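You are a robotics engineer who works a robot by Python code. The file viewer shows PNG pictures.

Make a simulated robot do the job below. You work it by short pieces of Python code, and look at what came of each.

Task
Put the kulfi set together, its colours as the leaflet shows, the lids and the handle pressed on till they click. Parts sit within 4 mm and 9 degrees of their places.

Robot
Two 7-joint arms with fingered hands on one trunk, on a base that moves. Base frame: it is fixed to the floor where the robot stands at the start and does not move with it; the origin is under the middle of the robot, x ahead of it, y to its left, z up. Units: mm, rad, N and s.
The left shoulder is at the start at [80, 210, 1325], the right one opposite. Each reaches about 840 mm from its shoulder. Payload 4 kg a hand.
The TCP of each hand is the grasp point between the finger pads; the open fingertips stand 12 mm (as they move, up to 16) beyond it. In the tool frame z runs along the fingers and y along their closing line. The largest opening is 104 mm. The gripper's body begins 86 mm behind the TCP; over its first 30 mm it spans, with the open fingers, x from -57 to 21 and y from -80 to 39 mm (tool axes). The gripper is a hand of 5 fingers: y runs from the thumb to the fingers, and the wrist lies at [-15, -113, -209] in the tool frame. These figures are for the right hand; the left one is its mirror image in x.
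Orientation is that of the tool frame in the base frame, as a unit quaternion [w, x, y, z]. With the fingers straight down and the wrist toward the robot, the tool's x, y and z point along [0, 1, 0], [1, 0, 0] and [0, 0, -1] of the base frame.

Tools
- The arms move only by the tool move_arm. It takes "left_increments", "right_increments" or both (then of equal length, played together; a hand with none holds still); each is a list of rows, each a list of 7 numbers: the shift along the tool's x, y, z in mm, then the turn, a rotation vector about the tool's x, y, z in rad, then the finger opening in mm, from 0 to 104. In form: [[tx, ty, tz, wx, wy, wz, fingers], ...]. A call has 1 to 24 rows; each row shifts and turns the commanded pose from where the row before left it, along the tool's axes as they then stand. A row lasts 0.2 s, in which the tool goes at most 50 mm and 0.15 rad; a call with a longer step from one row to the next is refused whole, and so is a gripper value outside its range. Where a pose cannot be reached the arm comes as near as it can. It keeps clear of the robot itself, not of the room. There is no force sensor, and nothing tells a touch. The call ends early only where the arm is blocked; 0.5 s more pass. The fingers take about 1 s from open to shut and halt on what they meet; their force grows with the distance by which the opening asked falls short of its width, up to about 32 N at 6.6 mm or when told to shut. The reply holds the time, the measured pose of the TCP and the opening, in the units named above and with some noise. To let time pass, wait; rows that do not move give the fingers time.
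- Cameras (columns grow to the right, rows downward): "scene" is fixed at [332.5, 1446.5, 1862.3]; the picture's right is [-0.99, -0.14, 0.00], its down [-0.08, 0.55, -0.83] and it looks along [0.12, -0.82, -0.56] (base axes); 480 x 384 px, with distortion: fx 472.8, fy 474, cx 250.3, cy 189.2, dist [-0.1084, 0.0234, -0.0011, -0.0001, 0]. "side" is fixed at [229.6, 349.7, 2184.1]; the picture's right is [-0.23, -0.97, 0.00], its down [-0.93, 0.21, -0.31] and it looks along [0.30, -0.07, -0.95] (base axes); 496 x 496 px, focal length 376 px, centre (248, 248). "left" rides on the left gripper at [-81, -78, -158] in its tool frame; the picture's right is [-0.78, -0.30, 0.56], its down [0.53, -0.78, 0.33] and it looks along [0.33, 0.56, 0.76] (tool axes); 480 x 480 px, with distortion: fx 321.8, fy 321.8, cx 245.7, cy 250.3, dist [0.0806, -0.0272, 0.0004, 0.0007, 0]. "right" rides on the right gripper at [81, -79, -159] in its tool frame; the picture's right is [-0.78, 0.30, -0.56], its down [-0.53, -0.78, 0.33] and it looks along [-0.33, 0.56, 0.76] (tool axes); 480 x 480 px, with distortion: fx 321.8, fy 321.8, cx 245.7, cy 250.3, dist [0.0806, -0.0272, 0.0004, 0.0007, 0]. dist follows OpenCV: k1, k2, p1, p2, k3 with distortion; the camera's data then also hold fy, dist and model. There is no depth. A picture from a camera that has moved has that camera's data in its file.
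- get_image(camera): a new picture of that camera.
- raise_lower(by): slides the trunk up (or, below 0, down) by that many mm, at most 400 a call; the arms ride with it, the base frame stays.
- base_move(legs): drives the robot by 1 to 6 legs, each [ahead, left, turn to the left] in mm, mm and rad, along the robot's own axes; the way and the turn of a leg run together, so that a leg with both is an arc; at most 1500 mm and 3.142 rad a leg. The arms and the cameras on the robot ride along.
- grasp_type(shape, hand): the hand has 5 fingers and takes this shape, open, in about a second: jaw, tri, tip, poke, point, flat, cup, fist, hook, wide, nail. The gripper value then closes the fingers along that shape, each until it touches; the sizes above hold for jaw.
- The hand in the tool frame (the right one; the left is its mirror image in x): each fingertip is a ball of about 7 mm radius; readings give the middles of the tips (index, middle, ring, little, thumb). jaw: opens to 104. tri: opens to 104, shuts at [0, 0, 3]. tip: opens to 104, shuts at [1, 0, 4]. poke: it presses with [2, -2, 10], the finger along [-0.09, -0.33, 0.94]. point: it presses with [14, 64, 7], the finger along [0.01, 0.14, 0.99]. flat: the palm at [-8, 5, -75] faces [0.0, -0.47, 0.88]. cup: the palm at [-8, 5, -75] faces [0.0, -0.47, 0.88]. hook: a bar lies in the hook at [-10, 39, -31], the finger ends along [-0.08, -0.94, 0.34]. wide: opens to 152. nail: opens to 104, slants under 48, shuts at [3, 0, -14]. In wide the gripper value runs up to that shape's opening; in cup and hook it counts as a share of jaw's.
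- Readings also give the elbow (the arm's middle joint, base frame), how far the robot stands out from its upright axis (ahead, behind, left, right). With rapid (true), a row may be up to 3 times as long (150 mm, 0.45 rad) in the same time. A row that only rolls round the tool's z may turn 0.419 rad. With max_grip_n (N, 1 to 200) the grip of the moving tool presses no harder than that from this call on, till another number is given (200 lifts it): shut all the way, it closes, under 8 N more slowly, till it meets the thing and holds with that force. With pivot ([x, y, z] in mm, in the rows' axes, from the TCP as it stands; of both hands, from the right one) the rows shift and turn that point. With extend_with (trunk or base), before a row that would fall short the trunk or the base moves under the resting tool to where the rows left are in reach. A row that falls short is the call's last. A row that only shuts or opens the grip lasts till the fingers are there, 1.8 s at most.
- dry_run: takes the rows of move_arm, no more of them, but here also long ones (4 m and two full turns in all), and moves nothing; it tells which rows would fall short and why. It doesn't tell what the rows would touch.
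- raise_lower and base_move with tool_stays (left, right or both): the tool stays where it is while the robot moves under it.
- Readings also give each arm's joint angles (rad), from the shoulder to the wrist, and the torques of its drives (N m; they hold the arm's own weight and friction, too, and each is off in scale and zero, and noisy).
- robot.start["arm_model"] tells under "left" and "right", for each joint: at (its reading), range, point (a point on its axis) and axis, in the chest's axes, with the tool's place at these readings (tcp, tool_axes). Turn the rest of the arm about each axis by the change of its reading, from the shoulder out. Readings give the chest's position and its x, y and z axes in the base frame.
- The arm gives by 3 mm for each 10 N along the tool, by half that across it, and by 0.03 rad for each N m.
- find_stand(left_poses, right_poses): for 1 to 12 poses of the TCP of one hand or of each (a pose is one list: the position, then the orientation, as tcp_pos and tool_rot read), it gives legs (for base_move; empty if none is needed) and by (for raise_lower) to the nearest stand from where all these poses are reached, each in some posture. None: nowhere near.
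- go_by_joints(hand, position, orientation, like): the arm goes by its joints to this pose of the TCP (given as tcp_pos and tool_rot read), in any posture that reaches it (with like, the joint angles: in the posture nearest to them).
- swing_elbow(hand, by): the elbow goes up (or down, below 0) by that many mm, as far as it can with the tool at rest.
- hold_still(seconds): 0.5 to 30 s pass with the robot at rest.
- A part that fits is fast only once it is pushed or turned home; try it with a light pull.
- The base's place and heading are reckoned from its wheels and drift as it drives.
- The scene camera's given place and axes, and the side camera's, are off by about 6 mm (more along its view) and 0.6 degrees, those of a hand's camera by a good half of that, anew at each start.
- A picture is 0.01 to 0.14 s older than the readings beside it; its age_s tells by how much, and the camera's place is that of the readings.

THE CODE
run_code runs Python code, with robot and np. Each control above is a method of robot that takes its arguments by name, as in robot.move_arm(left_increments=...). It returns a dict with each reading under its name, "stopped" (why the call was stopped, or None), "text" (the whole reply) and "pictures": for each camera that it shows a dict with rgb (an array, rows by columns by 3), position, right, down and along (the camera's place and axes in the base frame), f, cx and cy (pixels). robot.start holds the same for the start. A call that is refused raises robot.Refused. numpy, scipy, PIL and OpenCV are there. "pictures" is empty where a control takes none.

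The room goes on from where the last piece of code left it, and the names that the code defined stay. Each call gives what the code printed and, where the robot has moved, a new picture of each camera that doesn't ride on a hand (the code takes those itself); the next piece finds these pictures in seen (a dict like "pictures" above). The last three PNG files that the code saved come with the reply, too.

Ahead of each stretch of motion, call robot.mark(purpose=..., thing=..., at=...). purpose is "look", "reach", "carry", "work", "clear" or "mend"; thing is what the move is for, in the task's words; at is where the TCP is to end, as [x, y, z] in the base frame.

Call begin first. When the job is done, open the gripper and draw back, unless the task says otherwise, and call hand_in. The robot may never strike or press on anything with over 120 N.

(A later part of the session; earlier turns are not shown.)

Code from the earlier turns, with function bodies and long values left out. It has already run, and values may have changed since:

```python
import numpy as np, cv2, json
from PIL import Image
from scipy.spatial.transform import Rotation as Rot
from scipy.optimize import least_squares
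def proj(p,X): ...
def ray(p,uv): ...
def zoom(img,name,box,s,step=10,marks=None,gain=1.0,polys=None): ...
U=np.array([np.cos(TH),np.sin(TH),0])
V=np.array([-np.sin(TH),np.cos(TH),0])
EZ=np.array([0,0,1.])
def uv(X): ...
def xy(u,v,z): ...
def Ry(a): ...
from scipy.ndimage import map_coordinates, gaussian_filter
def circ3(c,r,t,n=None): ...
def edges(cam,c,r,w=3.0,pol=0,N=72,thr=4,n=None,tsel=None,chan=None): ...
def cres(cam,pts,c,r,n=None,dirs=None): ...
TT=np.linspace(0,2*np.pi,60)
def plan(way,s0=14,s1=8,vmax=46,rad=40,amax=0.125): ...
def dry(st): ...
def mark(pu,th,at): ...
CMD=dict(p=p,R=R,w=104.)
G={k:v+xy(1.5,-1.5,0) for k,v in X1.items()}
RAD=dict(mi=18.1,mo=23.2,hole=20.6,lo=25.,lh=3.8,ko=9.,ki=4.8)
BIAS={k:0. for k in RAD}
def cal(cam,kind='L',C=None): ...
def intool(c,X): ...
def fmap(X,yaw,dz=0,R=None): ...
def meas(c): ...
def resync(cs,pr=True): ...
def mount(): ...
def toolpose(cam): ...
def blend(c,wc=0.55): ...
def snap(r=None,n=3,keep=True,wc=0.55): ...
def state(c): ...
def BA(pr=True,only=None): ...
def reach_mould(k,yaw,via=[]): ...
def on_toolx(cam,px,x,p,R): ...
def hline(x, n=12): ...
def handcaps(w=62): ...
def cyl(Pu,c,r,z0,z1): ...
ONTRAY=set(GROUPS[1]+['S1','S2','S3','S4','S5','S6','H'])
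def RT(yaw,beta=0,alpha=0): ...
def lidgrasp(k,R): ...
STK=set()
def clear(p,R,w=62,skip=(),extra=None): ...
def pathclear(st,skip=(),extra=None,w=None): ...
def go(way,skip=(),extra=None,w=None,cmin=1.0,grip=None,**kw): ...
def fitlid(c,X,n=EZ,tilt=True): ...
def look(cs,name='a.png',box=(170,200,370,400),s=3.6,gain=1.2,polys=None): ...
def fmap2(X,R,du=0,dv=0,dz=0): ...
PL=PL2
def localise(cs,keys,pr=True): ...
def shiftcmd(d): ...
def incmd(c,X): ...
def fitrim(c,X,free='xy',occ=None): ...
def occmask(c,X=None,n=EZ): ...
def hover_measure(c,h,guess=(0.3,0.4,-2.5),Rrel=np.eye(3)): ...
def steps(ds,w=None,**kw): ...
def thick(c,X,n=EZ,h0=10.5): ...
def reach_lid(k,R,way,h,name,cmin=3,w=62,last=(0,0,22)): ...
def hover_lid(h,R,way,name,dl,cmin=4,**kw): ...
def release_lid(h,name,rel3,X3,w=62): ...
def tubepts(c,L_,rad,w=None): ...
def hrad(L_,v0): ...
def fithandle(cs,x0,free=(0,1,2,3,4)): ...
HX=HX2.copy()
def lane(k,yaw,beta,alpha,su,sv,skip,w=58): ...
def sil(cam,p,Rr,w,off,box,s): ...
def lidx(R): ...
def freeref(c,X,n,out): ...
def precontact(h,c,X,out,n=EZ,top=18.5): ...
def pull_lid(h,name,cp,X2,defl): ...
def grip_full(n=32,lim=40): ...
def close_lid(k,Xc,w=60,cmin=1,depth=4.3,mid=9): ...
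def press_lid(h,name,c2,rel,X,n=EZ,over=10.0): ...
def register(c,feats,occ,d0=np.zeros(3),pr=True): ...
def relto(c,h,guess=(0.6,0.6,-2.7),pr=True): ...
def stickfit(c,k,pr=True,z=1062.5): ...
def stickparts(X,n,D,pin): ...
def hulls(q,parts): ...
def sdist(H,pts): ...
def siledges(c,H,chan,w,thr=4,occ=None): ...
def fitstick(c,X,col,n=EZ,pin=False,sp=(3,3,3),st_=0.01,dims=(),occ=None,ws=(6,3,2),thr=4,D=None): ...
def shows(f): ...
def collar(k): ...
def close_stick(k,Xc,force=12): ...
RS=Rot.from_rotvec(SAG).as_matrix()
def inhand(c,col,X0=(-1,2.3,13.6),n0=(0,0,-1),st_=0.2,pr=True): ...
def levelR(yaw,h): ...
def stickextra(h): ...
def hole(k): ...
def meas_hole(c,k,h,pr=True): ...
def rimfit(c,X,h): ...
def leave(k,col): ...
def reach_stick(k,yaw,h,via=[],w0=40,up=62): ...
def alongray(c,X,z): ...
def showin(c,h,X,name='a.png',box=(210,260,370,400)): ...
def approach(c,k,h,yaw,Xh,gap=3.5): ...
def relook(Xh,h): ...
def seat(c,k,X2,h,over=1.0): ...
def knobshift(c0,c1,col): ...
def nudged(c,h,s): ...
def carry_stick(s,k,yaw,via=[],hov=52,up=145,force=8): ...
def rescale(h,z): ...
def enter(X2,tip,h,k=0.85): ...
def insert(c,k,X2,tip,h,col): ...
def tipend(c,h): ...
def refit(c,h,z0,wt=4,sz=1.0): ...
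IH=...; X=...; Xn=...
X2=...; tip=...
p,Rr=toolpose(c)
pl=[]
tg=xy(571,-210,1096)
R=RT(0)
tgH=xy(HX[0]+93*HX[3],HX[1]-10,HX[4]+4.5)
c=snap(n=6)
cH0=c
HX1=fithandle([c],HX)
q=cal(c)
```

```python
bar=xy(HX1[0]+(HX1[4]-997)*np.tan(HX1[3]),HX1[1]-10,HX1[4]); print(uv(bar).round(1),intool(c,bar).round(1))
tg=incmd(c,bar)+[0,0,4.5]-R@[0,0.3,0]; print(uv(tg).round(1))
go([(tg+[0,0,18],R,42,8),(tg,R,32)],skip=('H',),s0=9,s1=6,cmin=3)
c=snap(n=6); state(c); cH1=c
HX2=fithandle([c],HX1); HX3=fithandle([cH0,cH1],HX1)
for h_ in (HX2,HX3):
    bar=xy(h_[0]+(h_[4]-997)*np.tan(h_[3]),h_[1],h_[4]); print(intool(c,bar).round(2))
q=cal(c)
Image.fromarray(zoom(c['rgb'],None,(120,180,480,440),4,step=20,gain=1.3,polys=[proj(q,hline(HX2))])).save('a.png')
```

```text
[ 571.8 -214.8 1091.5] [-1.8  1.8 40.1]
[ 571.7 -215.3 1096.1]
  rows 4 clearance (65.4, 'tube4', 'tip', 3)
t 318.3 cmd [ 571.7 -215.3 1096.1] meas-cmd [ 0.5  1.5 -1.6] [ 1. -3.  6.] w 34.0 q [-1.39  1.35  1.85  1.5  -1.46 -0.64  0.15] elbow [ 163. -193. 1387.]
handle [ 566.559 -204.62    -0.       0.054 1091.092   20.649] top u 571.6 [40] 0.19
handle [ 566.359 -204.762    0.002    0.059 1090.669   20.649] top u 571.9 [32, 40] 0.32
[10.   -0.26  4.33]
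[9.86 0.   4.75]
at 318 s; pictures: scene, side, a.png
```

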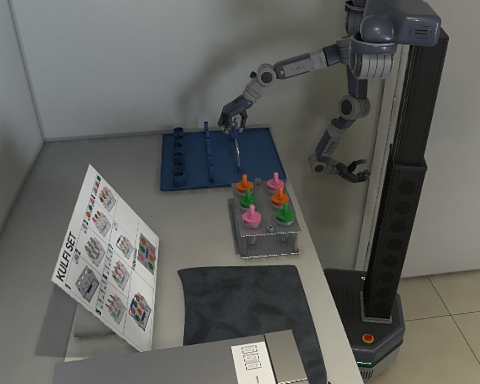

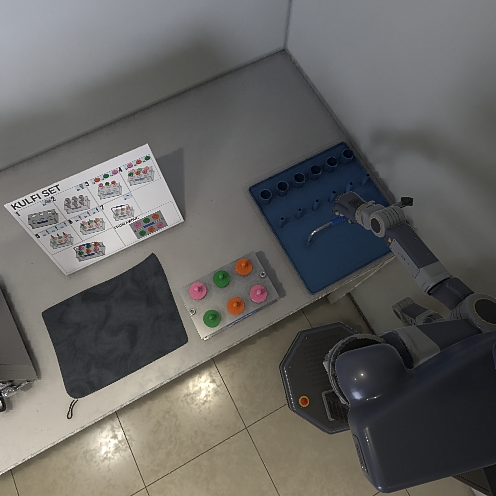

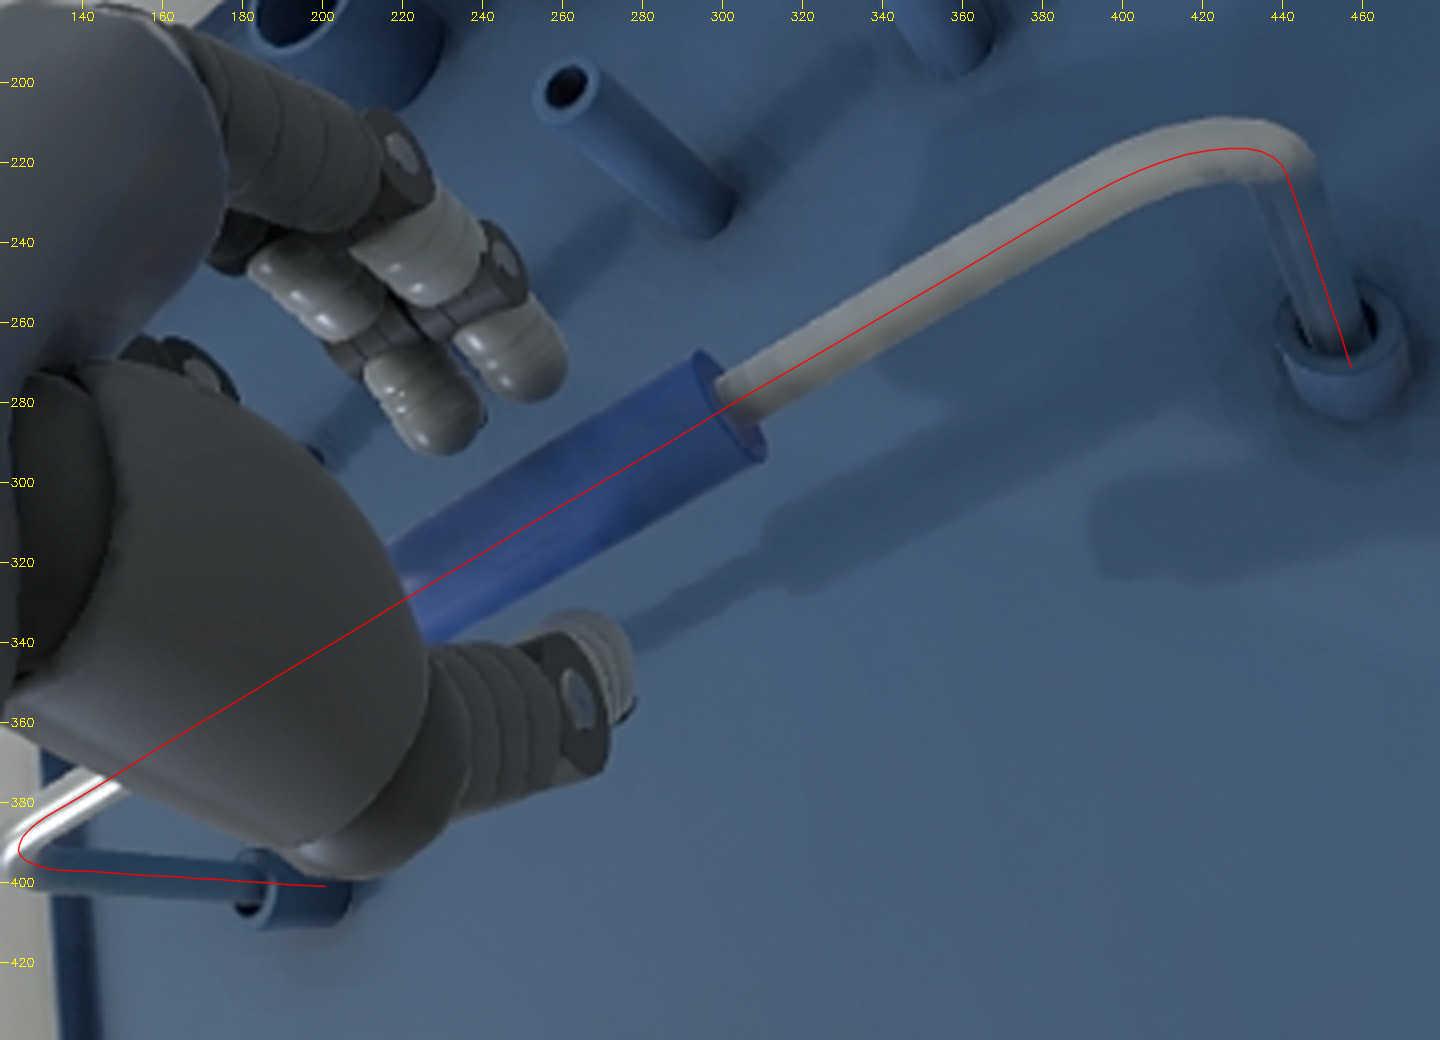

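```python
r=grip_full(25,lim=17); print(r['left_width'])
cH2=snap(n=4); state(cH2)
Image.fromarray(zoom(cH2['rgb'],None,(120,180,480,440),4,step=20,gain=1.3,polys=[proj(cal(cH2),hline(HX2))])).save('b.png')
if 9<r['left_width']<17:
    ONTRAY.discard('H'); mark('carry','handle',G['HC']*[1,1,0]+[0,0,1172]-10*V)
    go([(CMD['p']+[0,0,25]+1.0*U,R,0,10),(CMD['p']+[0,0,60]+1.0*U,R,0)],w=16,s0=6,s1=12,vmax=24)
    c=snap(n=8); state(c); cH3=c
    Image.fromarray(zoom(c['rgb'],None,(120,180,480,440),4,step=20,gain=1.3)).save('a.png')
```

```text
15.5
t 319.8 cmd [ 571.7 -215.3 1096.1] meas-cmd [ 0.   1.7 -0.5] [ 1. -4.  5.] w 15.5 q [-1.39  1.35  1.85  1.5  -1.46 -0.64  0.15] elbow [ 163. -193. 1387.]
  rows 4 clearance (76.3, 'tube4', 'idx', 0)
t 321.1 cmd [ 572.7 -215.3 1156.1] meas-cmd [-0.3  2.5 -0.6] [ 1. -3.  6.] w 12.1 q [-1.4   1.48  1.76  1.58 -1.54 -0.73  0.11] elbow [ 163. -199. 1422.]
at 321 s; pictures: scene, side, b.png, a.png
```

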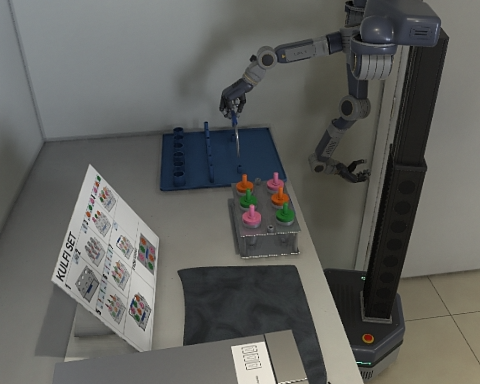

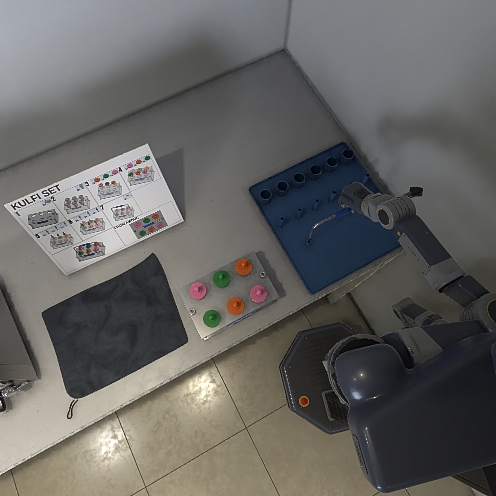

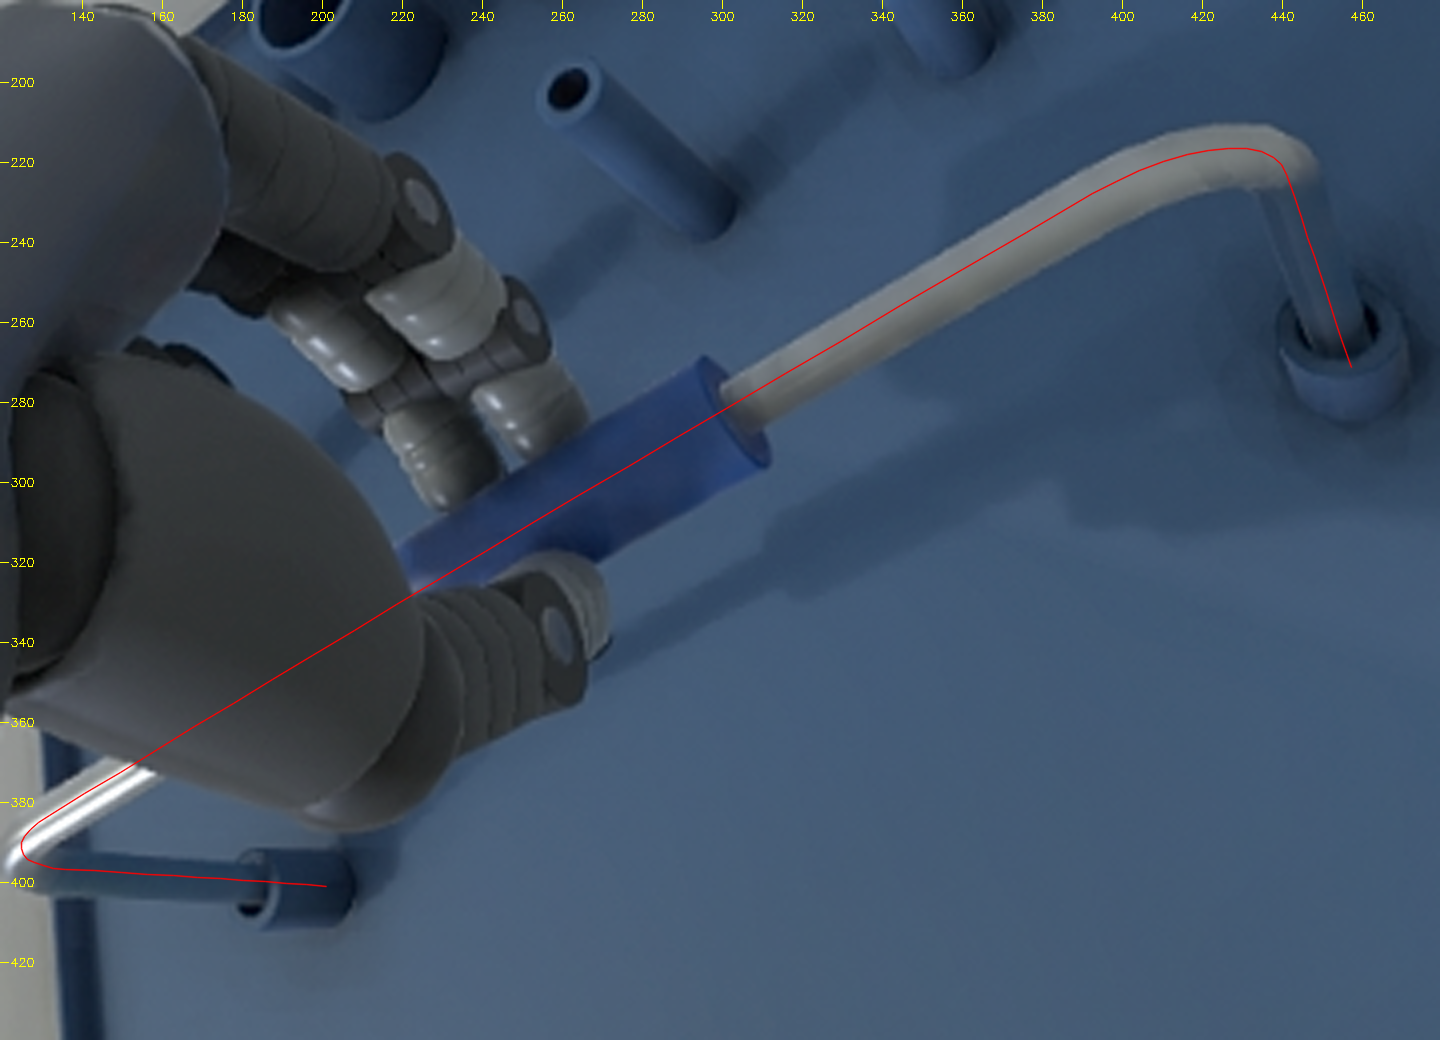

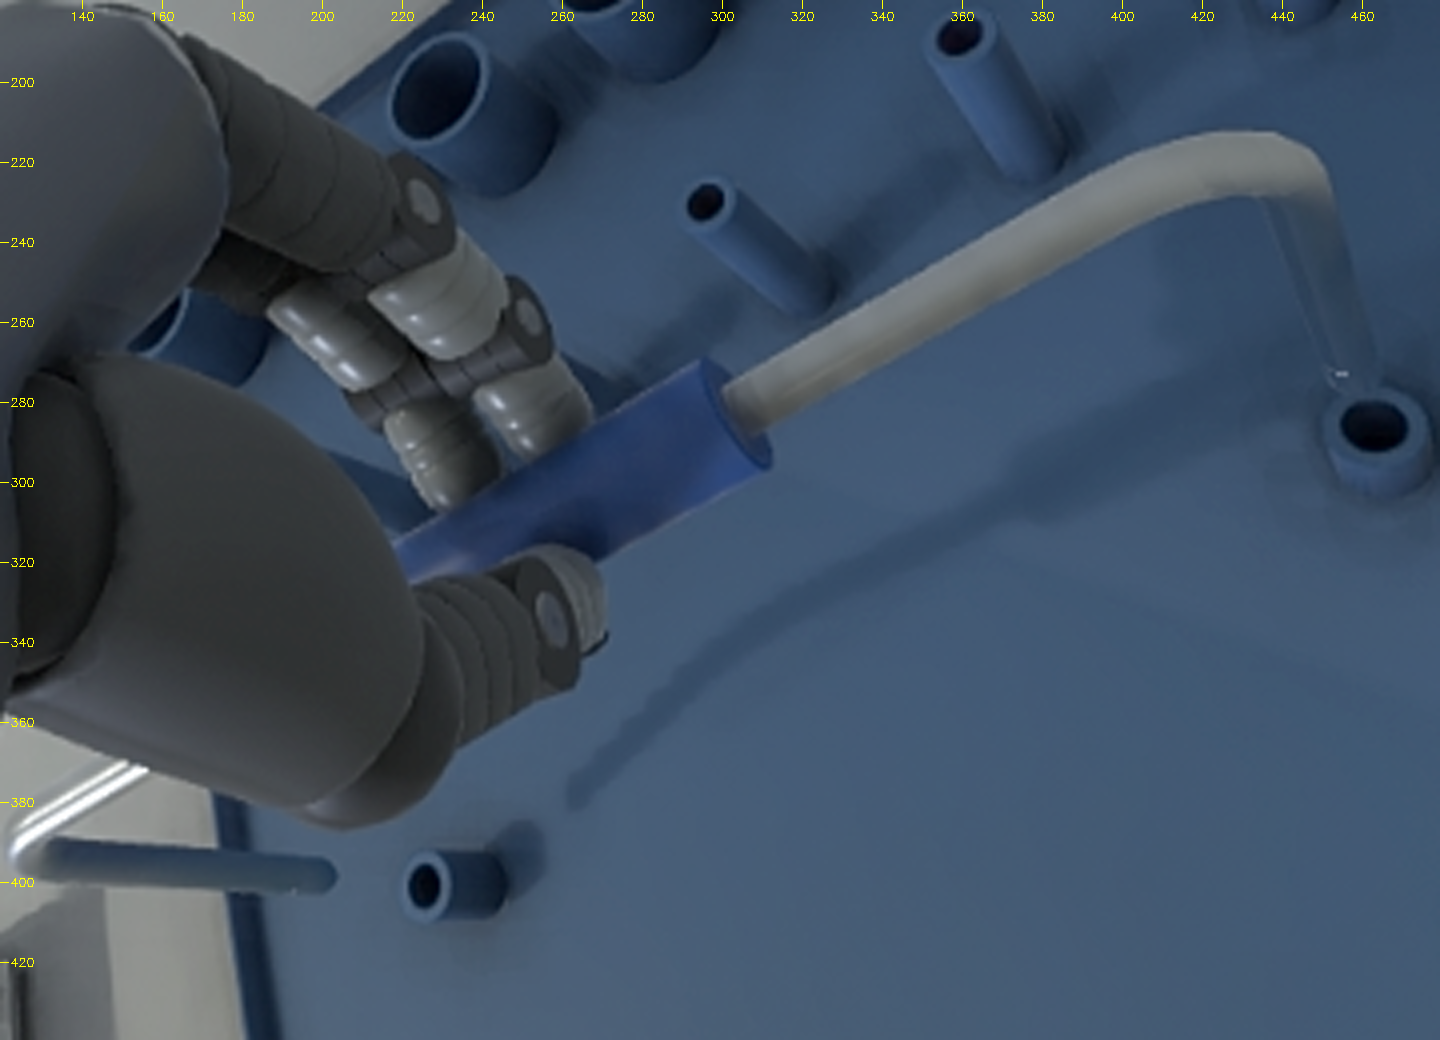

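```python
HD=dict(Lh=118.0,rc=20.6,Lz=94.5,rw=3.95,rg=7.5,gl=45.0,tl=4.0,rt=2.3)
def hchain(D):
    """centre line (x along the bar, z down the legs) with radii"""
    t=np.linspace(0,np.pi/2,9); Lh,rc=D['Lh'],D['rc']
    a=[(D['gl'],0,D['rw'])]+[(Lh-rc+rc*np.sin(s),rc-rc*np.cos(s),D['rw']) for s in t]+[(Lh,D['Lz']-D['tl']-1.0,D['rw'])]
    return np.array(a)
def hparts(X,Rh,D):
    a=hchain(D); t=np.linspace(0,2*np.pi,28,endpoint=False); P=[]
    def ring(c_,tg,r): 
        e1=np.array([0,1.,0]); e2=np.cross(tg,e1); return c_+r*(np.cos(t)[:,None]*e1+np.sin(t)[:,None]*e2)
    for sg in (-1,1):
        C=np.c_[sg*a[:,0],np.zeros(len(a)),a[:,1]]; T=np.gradient(C,axis=0); 
        T=np.array([[sg,0,0]]+[[sg*np.cos(s),0,np.sin(s)] for s in np.linspace(0,np.pi/2,9)]+[[0,0,1]],float)
        Rg=[ring(C[i],T[i],a[i,2]) for i in range(len(a))]
        for i in range(len(a)-2): P.append(np.vstack(Rg[i:i+2]))
        P.append(np.vstack(Rg[-2:]+[ring(np.array([sg*D['Lh'],0,D['Lz']-D['tl']]),EZ,D['rw']),ring(np.array([sg*D['Lh'],0,D['Lz']]),EZ,D['rt'])]))
    P.append(np.vstack([ring(np.array([s*D['gl'],0,0]),np.array([1.,0,0]),D['rg']) for s in (-1,1)]))
    return [X+p_@Rh.T for p_ in P]
def toolcam(c):
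    """the calibrated camera, in the tool frame"""
    q=dict(cal(c)); p,Rr=toolpose(c); q['position']=Rr.T@(q['position']-p)
    for k in ('right','down','along'): q[k]=Rr.T@q[k]
    return q
OCC=np.zeros((480,480),np.uint8)
cv2.fillPoly(OCC,[np.array([[0,250],[120,178],[170,185],[236,218],[258,255],[270,284],[240,304],[222,312],[226,322],[256,312],[270,318],[274,338],[264,354],[236,368],[222,388],[196,388],[122,362],[60,479],[0,479]],np.int32)],1); OCC=OCC>0
def hedges(c,H,w,thr=2.0,occ=OCC):
    img=c['rgb'].astype(np.float32); out=[]; s=np.arange(-w-1,w+1.01,0.2)
    for h in H:
        hh=np.vstack([h,h[:1]]); ss=np.r_[0,np.cumsum(np.linalg.norm(np.diff(hh,axis=0),axis=1))]; t=np.arange(0,ss[-1],1.5)
        F=lambda t:np.c_[np.interp(t%ss[-1],ss,hh[:,0]),np.interp(t%ss[-1],ss,hh[:,1])]
        a=F(t); tg=F(t+.7)-F(t-.7); tg/=np.linalg.norm(tg,axis=1)[:,None]; nr=np.c_[tg[:,1],-tg[:,0]]; nr*=np.sign(((a-h.mean(0))*nr).sum(1))[:,None]
        k=sdist(H,a+nr*2.5)>2.0
        for a_,n_,t_ in zip(a[k],nr[k],tg[k]):
            if not(6<a_[0]<474 and 6<a_[1]<474) or occ[int(round(a_[1])),int(round(a_[0]))]: continue
            pr=0
            for kk in (-0.7,0,0.7):
                pts=a_+s[:,None]*n_+kk*t_; pr=pr+np.stack([map_coordinates(img[...,ch],[pts[:,1],pts[:,0]],order=1,mode='nearest') for ch in range(3)],1)/3
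            g=np.linalg.norm(np.gradient(gaussian_filter(pr,(2.5,0)),0.2,axis=0),axis=1)/1.73
            j=np.argmax(g[5:-5])+5
            if g[j]>thr and 5<j<len(s)-6: out.append(a_+n_*(s[j]+0.1*(g[j-1]-g[j+1])/(g[j-1]-2*g[j]+g[j+1]-1e-9)))
    return np.array(out).reshape(-1,2)
def fith(cs,h,dims=(),ws=(4,2.5,1.5),pr=True,prior=(5,5,5,.1,.1,.1)):
    q=toolcam(cs[0]); D=dict(h['D']); x=np.r_[np.zeros(6),[D[k] for k in dims]]; x0=x.copy()
    def un(x): return h['X']+x[:3],Rot.from_rotvec(x[3:6]).as_matrix()@h['R'],{**D,**dict(zip(dims,x[6:]))}
    E=np.diag(np.r_[.05,.05,.05,.0005,.0005,.0005,np.full(len(dims),.05)])
    for w in ws:
        H=hulls(q,hparts(*un(x))); pts=np.vstack([hedges(c_,H,w) for c_ in cs])
        res=lambda x:np.r_[sdist(hulls(q,hparts(*un(x))),pts),0.3*x[:6]/prior,0.1*(x[6:]-x0[6:])]
        s=least_squares(res,x,jac=lambda x:np.stack([(res(x+d)-res(x-d))/(2*d.sum()) for d in E],1),loss='cauchy',f_scale=0.35,x_scale=np.r_[1,1,1,.01,.01,.01,np.ones(len(dims))],max_nfev=10); x=s.x
    X,Rh,D=un(x); ok=np.abs(s.fun[:len(pts)])<0.7
    o=dict(X=X,R=Rh,D=D,pts=pts,H=[np.vstack([a,a[:1]]) for a in hulls(q,hparts(X,Rh,D))],tips=np.array([X+Rh@[sg*D['Lh'],0,D['Lz']] for sg in (1,-1)]))
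    if pr: print('  handle',X.round(2),'rot mrad',(Rot.from_matrix(Rh).as_rotvec()*1000).round(1),{k:round(float(D[k]),2) for k in dims},'tips',o['tips'].round(2).tolist(),int(ok.sum()),len(ok),np.sqrt(np.mean(s.fun[:len(pts)][ok]**2)).round(2))
    return o
h0=dict(X=np.array([10,-1.2,4.8]),R=Rot.from_rotvec([0.045,0,0]).as_matrix(),D=HD)
h1=fith([cH3],h0); h2=fith([cH3],h1,dims=('rc','Lz','rw','rg','gl'),ws=(2.5,1.5))
def showh(c,h,name='a.png',extra=[],gain=1.3):
    a=zoom(c['rgb'],None,(110,355,240,430),5.5,step=10,gain=gain); b=zoom(c['rgb'],None,(110,355,240,430),5.5,step=10,gain=gain,polys=h['H']+extra)
    a2=zoom(c['rgb'],None,(380,195,480,310),3.575*2,step=10,gain=gain); b2=zoom(c['rgb'],None,(380,195,480,310),3.575*2,step=10,gain=gain,polys=h['H']+extra)
    top=np.hstack([a,b]); bot=np.hstack([a2,b2]); W=min(top.shape[1],bot.shape[1]); Image.fromarray(np.vstack([top[:,:W],bot[:,:W]])).save(name)
showh(cH3,h2,gain=1.7)
```

```text
handle [10.22 -0.09  6.45] rot mrad [50.8 -2.2 16. ] {} tips [[128.03, -3.0, 101.14], [-107.94, -6.77, 100.52]] 406 476 0.28
  handle [10.29  0.03  6.44] rot mrad [53.1 -0.7 16.9] {'rc': 20.38, 'Lz': 95.04, 'rw': 4.03, 'rg': 8.56, 'gl': 44.78} tips [[128.26, -3.03, 101.48], [-107.71, -7.01, 101.22]] 445 499 0.23
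at 321 s; pictures: a.png
```

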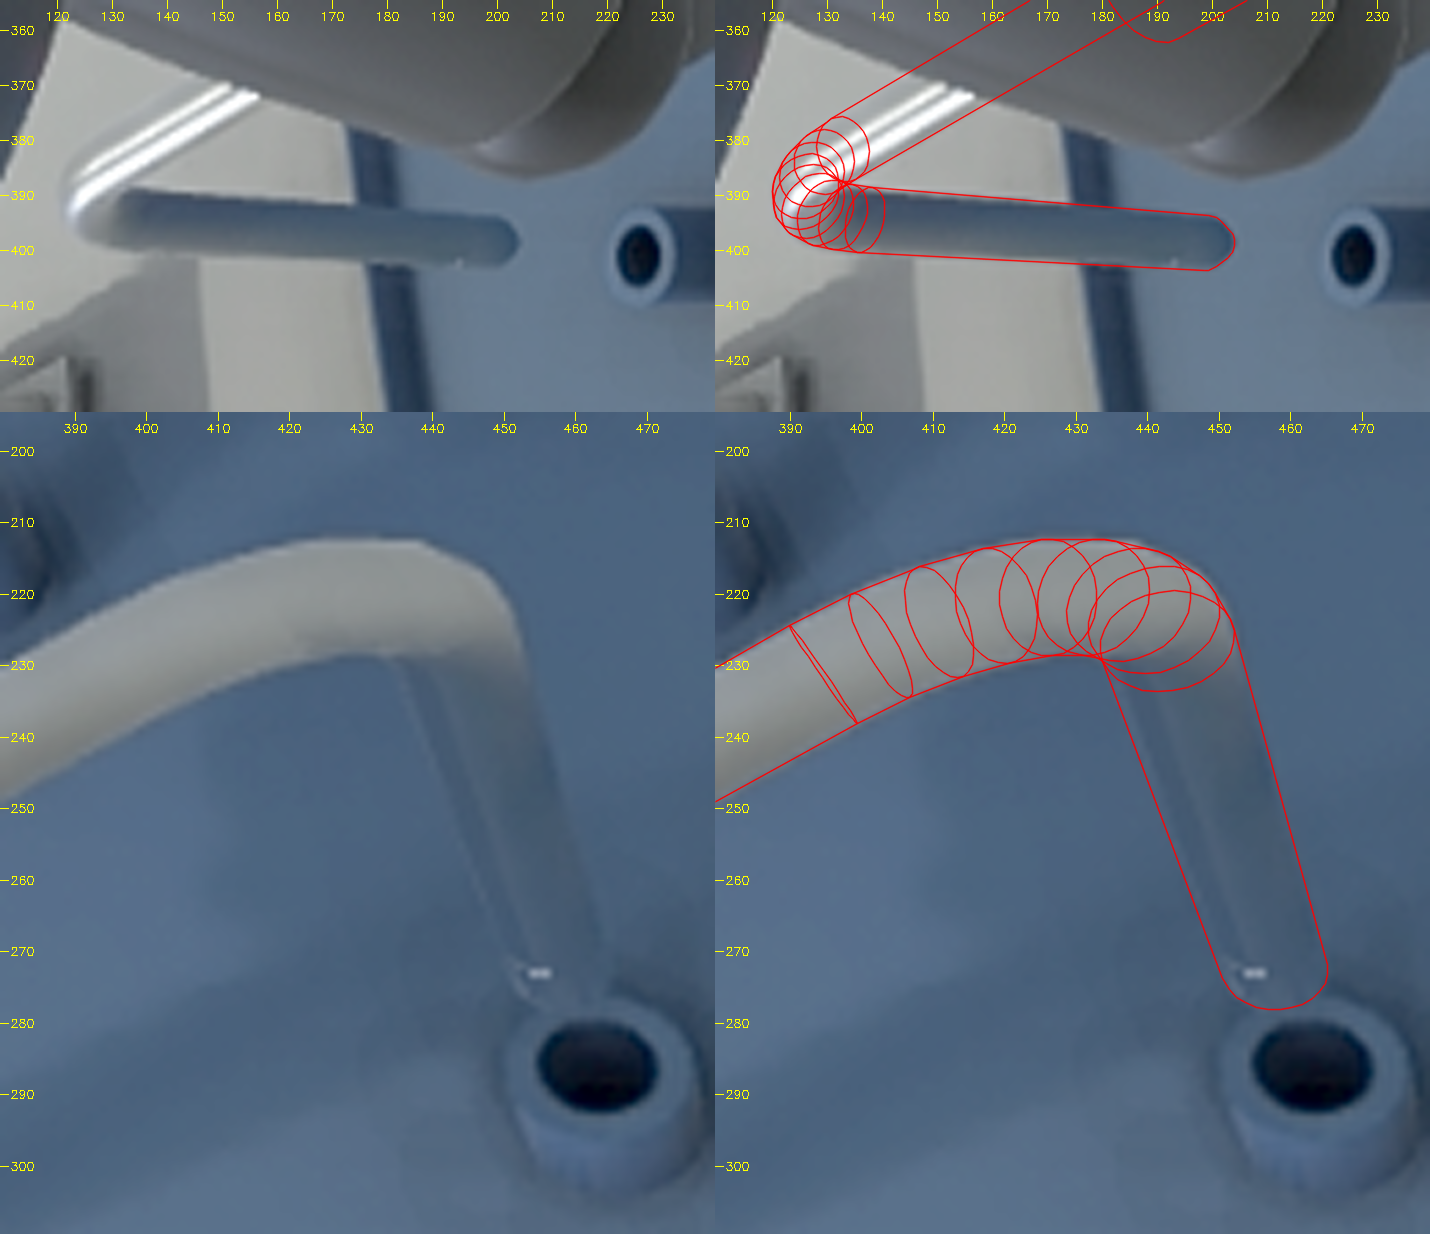

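```python
HD.update(rc=20.3,Lz=95.0,rw=4.0,rg=8.5,gl=45.0); h2['D']=dict(HD); HH=fith([cH3],h2,ws=(2,1.5))
def hextra(h):
    a=[(s,0,0) for s in np.linspace(-100,100,30)]+[(sg*118,0,z) for sg in (-1,1) for z in np.linspace(10,91,18)]+[(sg*112,0,6) for sg in (-1,1)]
    return (h['X']+np.array(a)@h['R'].T,np.full(len(a),4.2))
def handle_pose(h,KL,KR,gap):
    """commanded pose that sets the tips gap over the socket mouths KL, KR"""
    ex=(KL-KR)/np.linalg.norm(KL-KR); ez=-EZ+ex*(EZ@ex); ez/=np.linalg.norm(ez); W=np.c_[ex,np.cross(ez,ex),ez]
    R=W@h['R'].T@RS.T; return (KL+KR)/2+[0,0,gap]-R@RS@h['tips'].mean(0),R
print(uv(G['KL']).round(2),uv(G['KR']).round(2))
tg,Rh=handle_pose(HH,G['KL'],G['KR'],22); print(uv(tg).round(1))
way=[(xy(548,-150,1216),CMD['R'],0,60),(xy(uv(tg)[0],-10,1224),Rh,0,60),(tg+[0,0,4]-40*V,Rh,0,30),(tg,Rh,0)]
st=plan(way,s0=12,s1=7,vmax=40); print(len(st),pathclear(st,extra=hextra(HH),w=16),dry(st))
for i in range(0,len(st),2): print(uv(st[i][0]).round(),clear(st[i][0],st[i][1],16,(),hextra(HH)))
```

```text
handle [10.4  -0.09  6.29] rot mrad [51.9 -2.5 17.3] {} tips [[128.18, -2.99, 101.51], [-107.78, -7.05, 100.81]] 444 509 0.24
[ 529.97  346.23 1086.19] [ 530.47  109.78 1086.16]
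[ 530.2  217.6 1209.4]
15 (20.8, 'KL', 'part', 14) every row is in reach
[ 569. -206. 1165.] (90.5, 'rimL', 'part')
[ 554. -161. 1200.] (98.1, 'rimL', 'part')
[ 540.  -87. 1220.] (65.0, 'KR', 'part')
[ 532.   -9. 1222.] (33.6, 'KR', 'part')
[ 530.   70. 1219.] (35.5, 'BM', 'part')
[ 530.  144. 1215.] (33.9, 'BL', 'part')
[ 530.  194. 1212.] (26.3, 'BL', 'part')
[ 530.  218. 1209.] (20.8, 'KL', 'part')
at 321 s; pictures: scene, side
```

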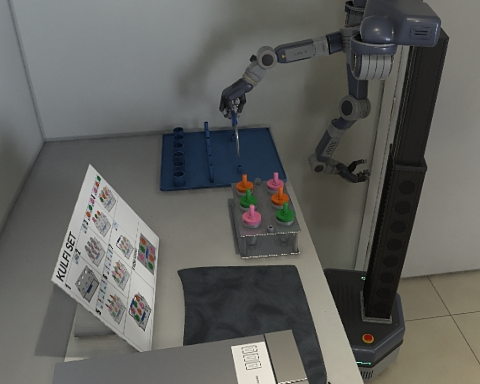

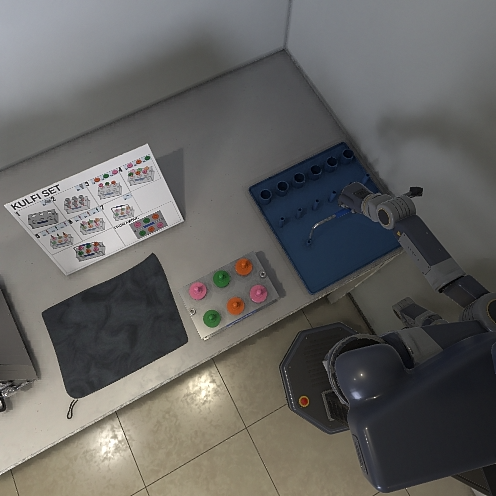

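```python
go(way,extra=hextra(HH),w=16,cmin=12,s0=12,s1=7,vmax=40)
c=snap(n=8); state(c); cH4=c
H4=fith([c],HH,ws=(3,2,1.5))
q=cal(c)
ex=[proj(q,circ3(G[k],r_,TT)) for k in ('KL','KR') for r_ in (4.6,9)]
showh(c,H4,extra=ex,gain=1.1)
Image.fromarray(zoom(c['rgb'],None,(100,140,480,460),3.2,step=20,gain=1.1)).save('b.png')
```

```text
rows 15 clearance (20.8, 'KL', 'part', 14)
t 325.2 cmd [ 530.2  217.6 1209.4] meas-cmd [-2.3  2.7  2.4] [ 5. -4.  6.] w 12.1 q [-0.25  1.46  1.66  2.21 -0.73 -1.64 -1.66] elbow [ 458.  -59. 1412.]
  handle [10.43 -0.17  6.36] rot mrad [55.2 -2.2 18.1] {} tips [[128.25, -3.29, 101.53], [-107.71, -7.54, 100.9]] 429 503 0.31
at 325 s; pictures: scene, side, a.png, b.png
```

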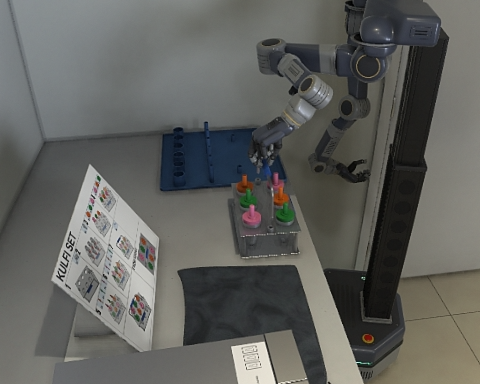

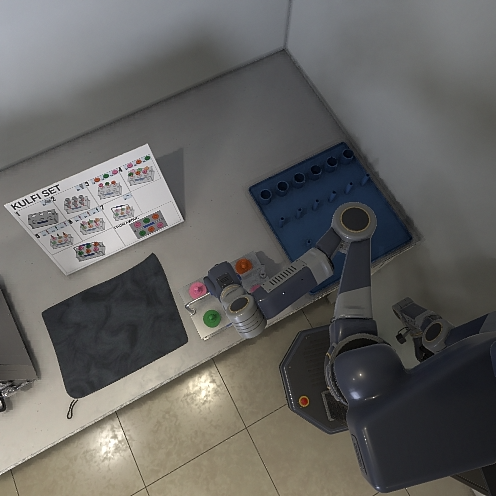

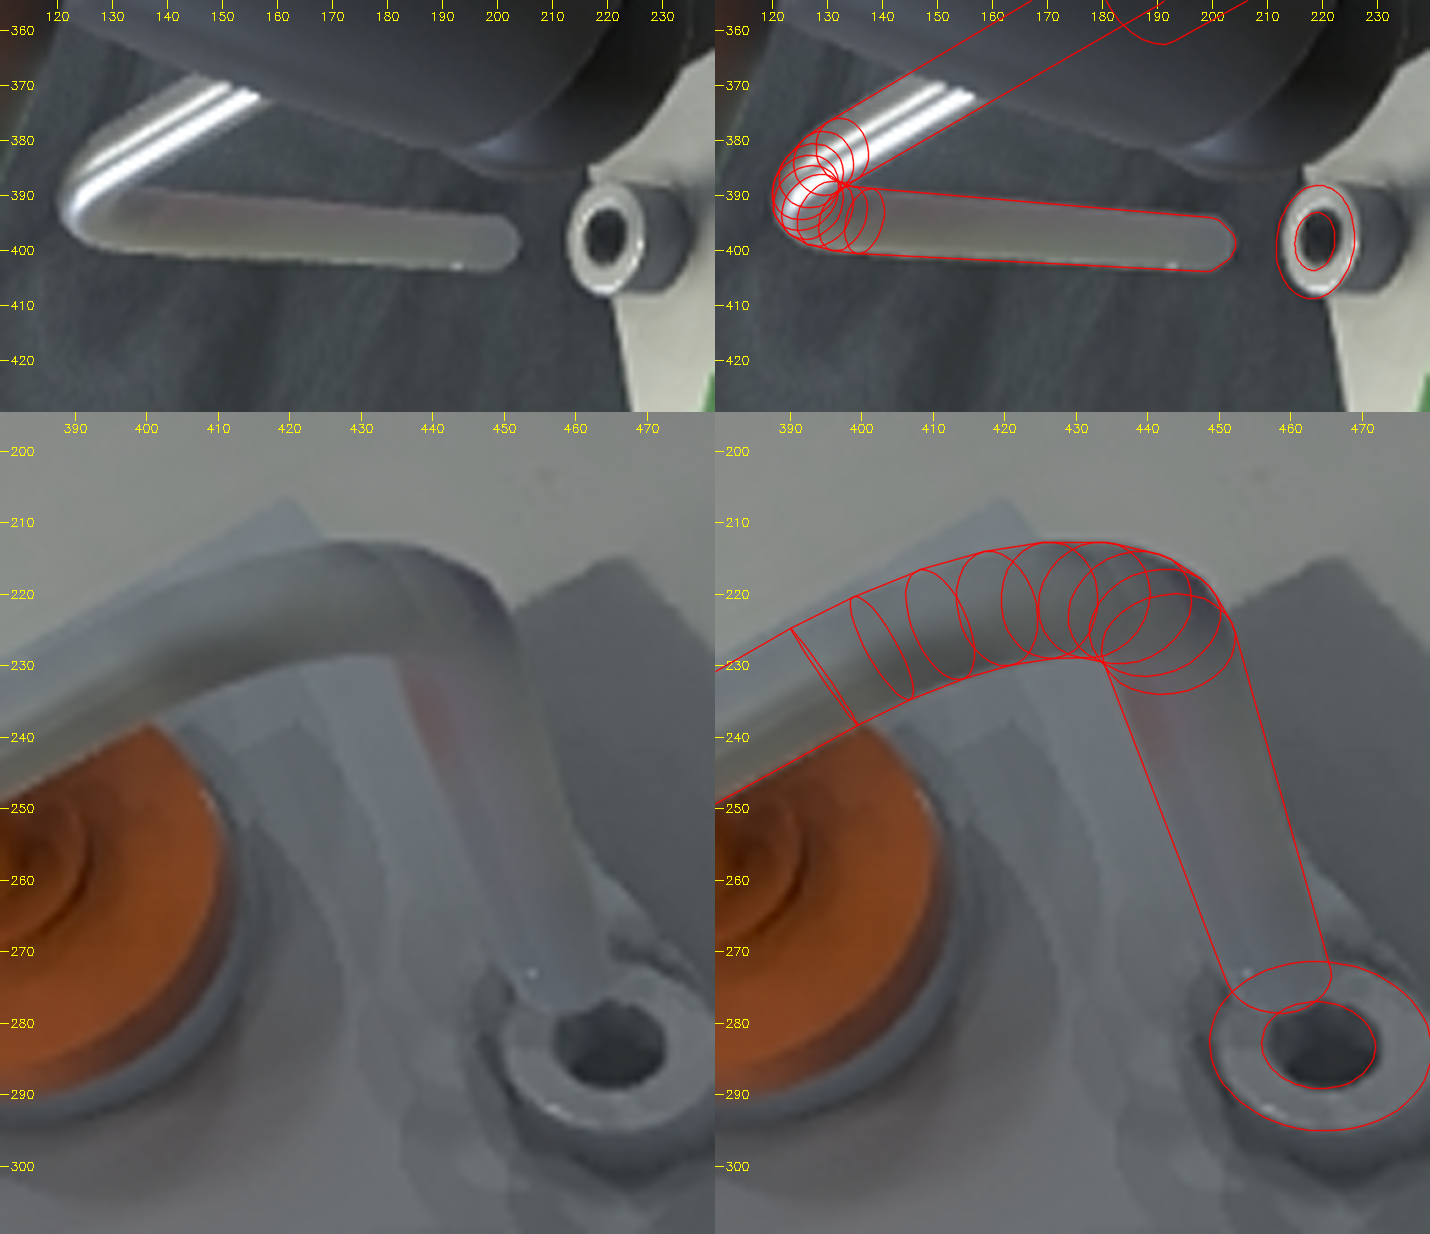

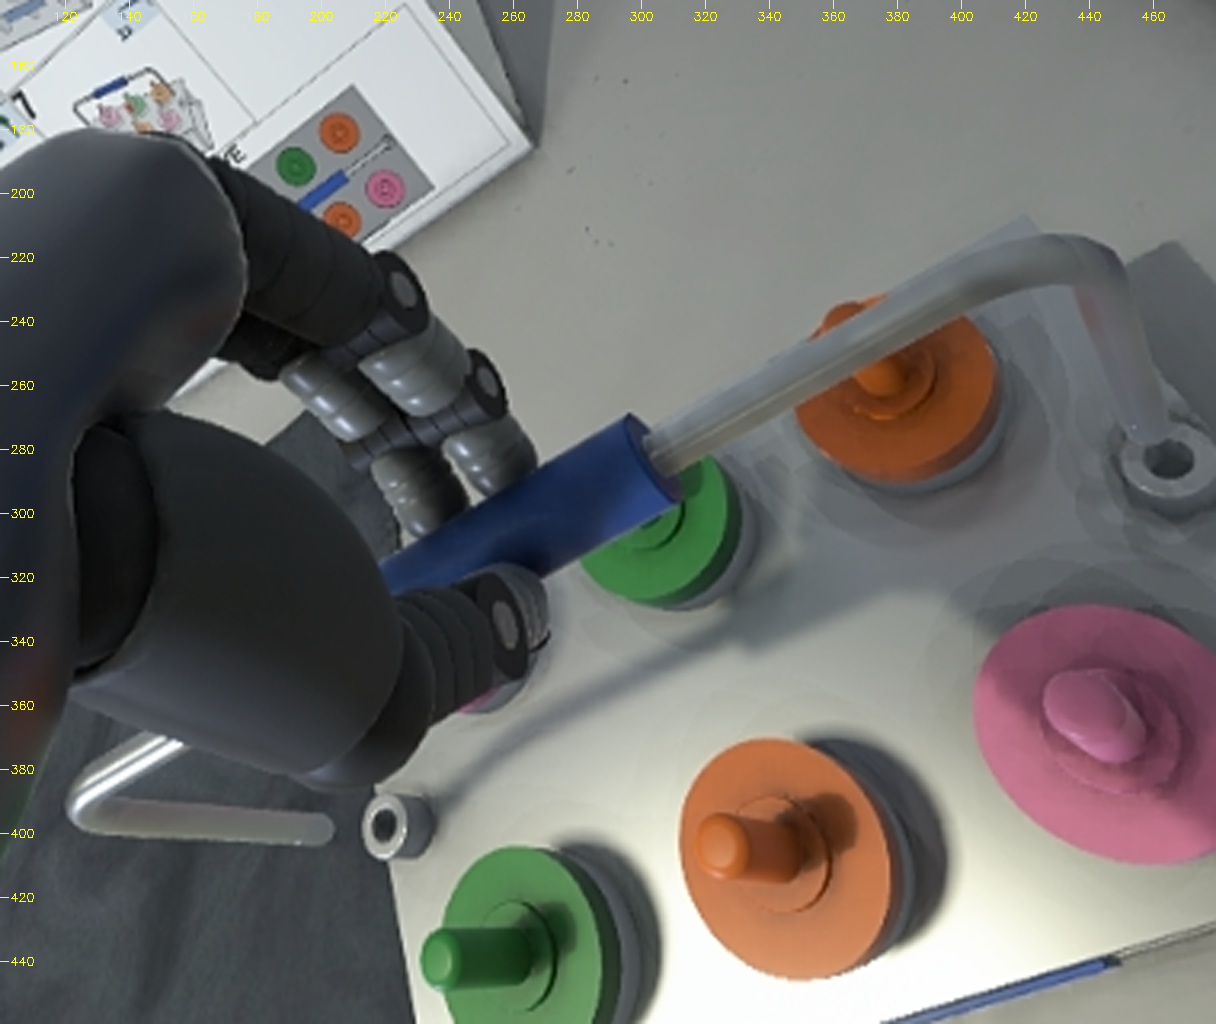

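```python
def sockets(c,h,K0=None,pr=True):
    q=cal(c); p,Rr=toolpose(c); m=np.zeros((480,480),np.uint8)
    for a in h['H']: cv2.fillConvexPoly(m,np.round(a).astype(np.int32),1)
    m=(cv2.dilate(m,np.ones((3,3),np.uint8))>0)|OCC; K=[G['KL'].copy(),G['KR'].copy()] if K0 is None else [k.copy() for k in K0]; info=[]
    for i in range(2):
        for w in (3.5,2,1.5):
            E=[]
            for ring,pol in (('ki',1),('ko',-1)):
                pts=edges(q,K[i],RAD[ring],w,pol,N=48,thr=2.0)
                if len(pts): pts=pts[~m[np.round(pts[:,1]).astype(int),np.round(pts[:,0]).astype(int)]]
                if len(pts)>4: E.append((ring,ray(q,pts)))
            s=least_squares(lambda x:np.concatenate([cres(q,None,np.r_[x,K[i][2]],RAD[ring],dirs=D_)-BIAS[ring] for ring,D_ in E]),K[i][:2],loss='cauchy',f_scale=0.3); K[i][:2]=s.x
        info.append((int((np.abs(s.fun)<0.6).sum()),len(s.fun),round(float(np.median(np.abs(s.fun))),2)))
    o=q['position']; sc_=236.0/np.linalg.norm(K[0]-K[1]); K2=[o+(k-o)*sc_ for k in K]
    T=p+h['tips']@Rr.T
    if pr:
        print('  sockets',uv(K[0]).round(2),uv(K[1]).round(2),info,'height by span',round(K2[0][2],2))
        print('  socket-tip L',uv(K[0]-T[0]).round(2),'R',uv(K[1]-T[1]).round(2),'| by span L',uv(K2[0]-T[0]).round(2),'R',uv(K2[1]-T[1]).round(2),'lean',(uv(Rr@h['R'][:,2])[:2]*1000).round(0))
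    return K,K2,T
H5=fith([cH3,cH4],H4,ws=(2,1.5))
K,K2,T=sockets(c,H4); K,K2,T=sockets(c,H5)
showh(c,H4,extra=[proj(cal(c),circ3(k,r_,TT)) for k in K for r_ in (4.6,9)],gain=1.1)
```

```text
handle [10.45 -0.11  6.29] rot mrad [53.8 -2.8 17.7] {} tips [[128.21, -3.15, 101.55], [-107.75, -7.3, 100.77]] 856 1020 0.29
  sockets [ 530.27  344.77 1086.19] [ 530.26  109.36 1086.16] [(90, 90, 0.15), (63, 63, 0.16)] height by span 1085.5
  socket-tip L [  1.74  -2.59 -23.15] R [  0.82  -2.   -22.85] | by span L [  1.96  -2.07 -23.83] R [  1.03  -2.07 -23.53] lean [-1.  1.]
  sockets [ 530.27  344.77 1086.19] [ 530.24  109.35 1086.16] [(90, 90, 0.15), (66, 66, 0.16)] height by span 1085.51
  socket-tip L [  1.6   -2.55 -23.14] R [  0.56  -1.97 -22.99] | by span L [  1.82  -2.04 -23.82] R [  0.77  -2.04 -23.67] lean [0. 1.]
at 325 s; pictures: a.png
```

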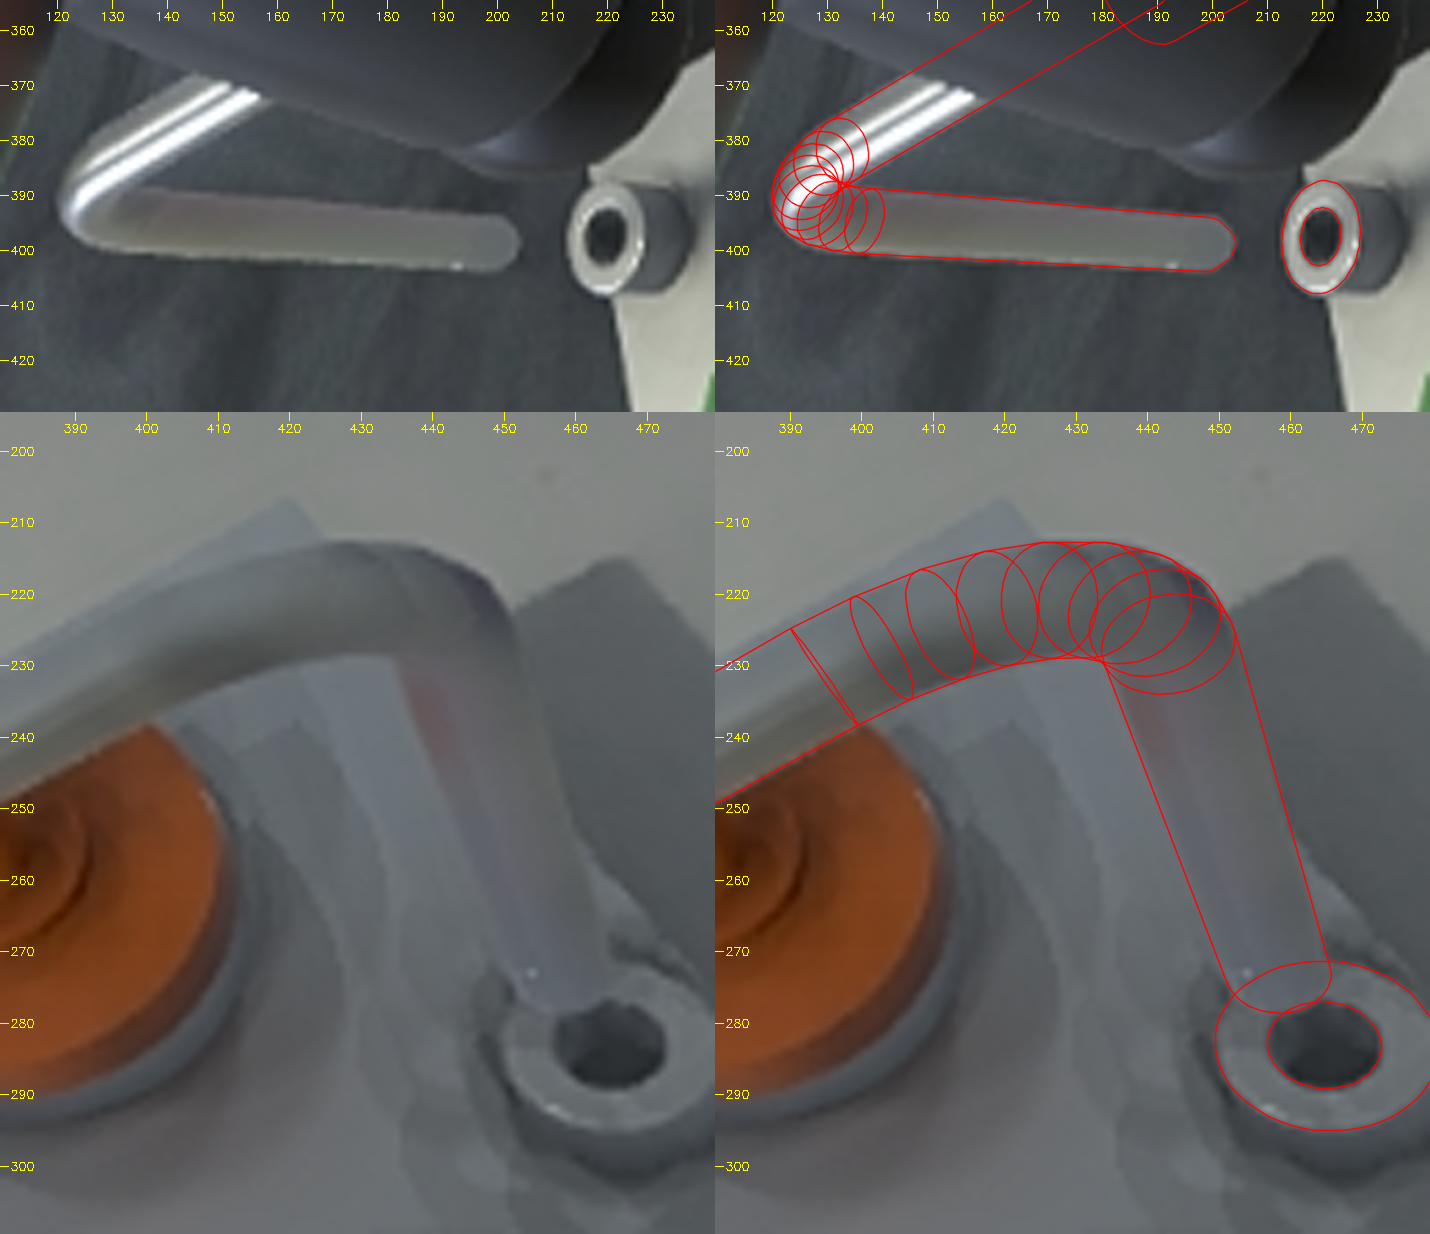

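```python
def hcorrect(c,K2,T,gap,k=1.0):
    """commanded pose after the measured correction of place and heading"""
    a=T[0]-T[1]; b=K2[0]-K2[1]; dy=np.arctan2(b[1],b[0])-np.arctan2(a[1],a[0]); Rz=Rot.from_euler('z',dy*k).as_matrix()
    p,Rr=toolpose(c); Tm=T.mean(0); d=(K2[0]+K2[1])/2-Tm; d=np.r_[d[:2]*k,d[2]+gap]
    return CMD['p']+d+(Rz@(p-Tm)-(p-Tm)),Rz@CMD['R']
K,K2,T=sockets(c,H4,pr=False)
tg,Rn=hcorrect(c,K2,T,2.8); print(uv(tg-CMD['p']).round(2))
go([(tg+[0,0,8],Rn,0,6),(tg,Rn,0)],w=16,s0=8,s1=4)
c=snap(n=6); state(c); H6=fith([c],H4,ws=(2,1.5)); K,K2,T=sockets(c,H4,K)
showh(c,H4,extra=[proj(cal(c),circ3(k,r_,TT)) for k in K for r_ in (4.6,9)],gain=1.1)
```

```text
[  1.45  -2.07 -20.88]
  rows 3 clearance (50.2, 'stkBM', 'tip', 2)
t 326.0 cmd [ 531.6  215.5 1188.6] meas-cmd [-2.3  3.6  2.3] [ 4. -3.  8.] w 12.1 q [-0.26  1.41  1.74  2.19 -0.64 -1.6  -1.67] elbow [ 458.  -65. 1400.]
  handle [10.42 -0.17  6.26] rot mrad [54.6 -1.7 18.1] {} tips [[128.29, -3.23, 101.38], [-107.67, -7.48, 100.86]] 456 517 0.29
  sockets [ 529.93  344.85 1086.19] [ 529.5   109.01 1086.16] [(64, 64, 0.14), (54, 54, 0.1)] height by span 1086.01
  socket-tip L [-0.41 -0.86 -2.22] R [-1.02 -0.69 -1.97] | by span L [-0.35 -0.71 -2.39] R [-0.97 -0.71 -2.15] lean [-1.  1.]
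at 326 s; pictures: scene, side, a.png
```

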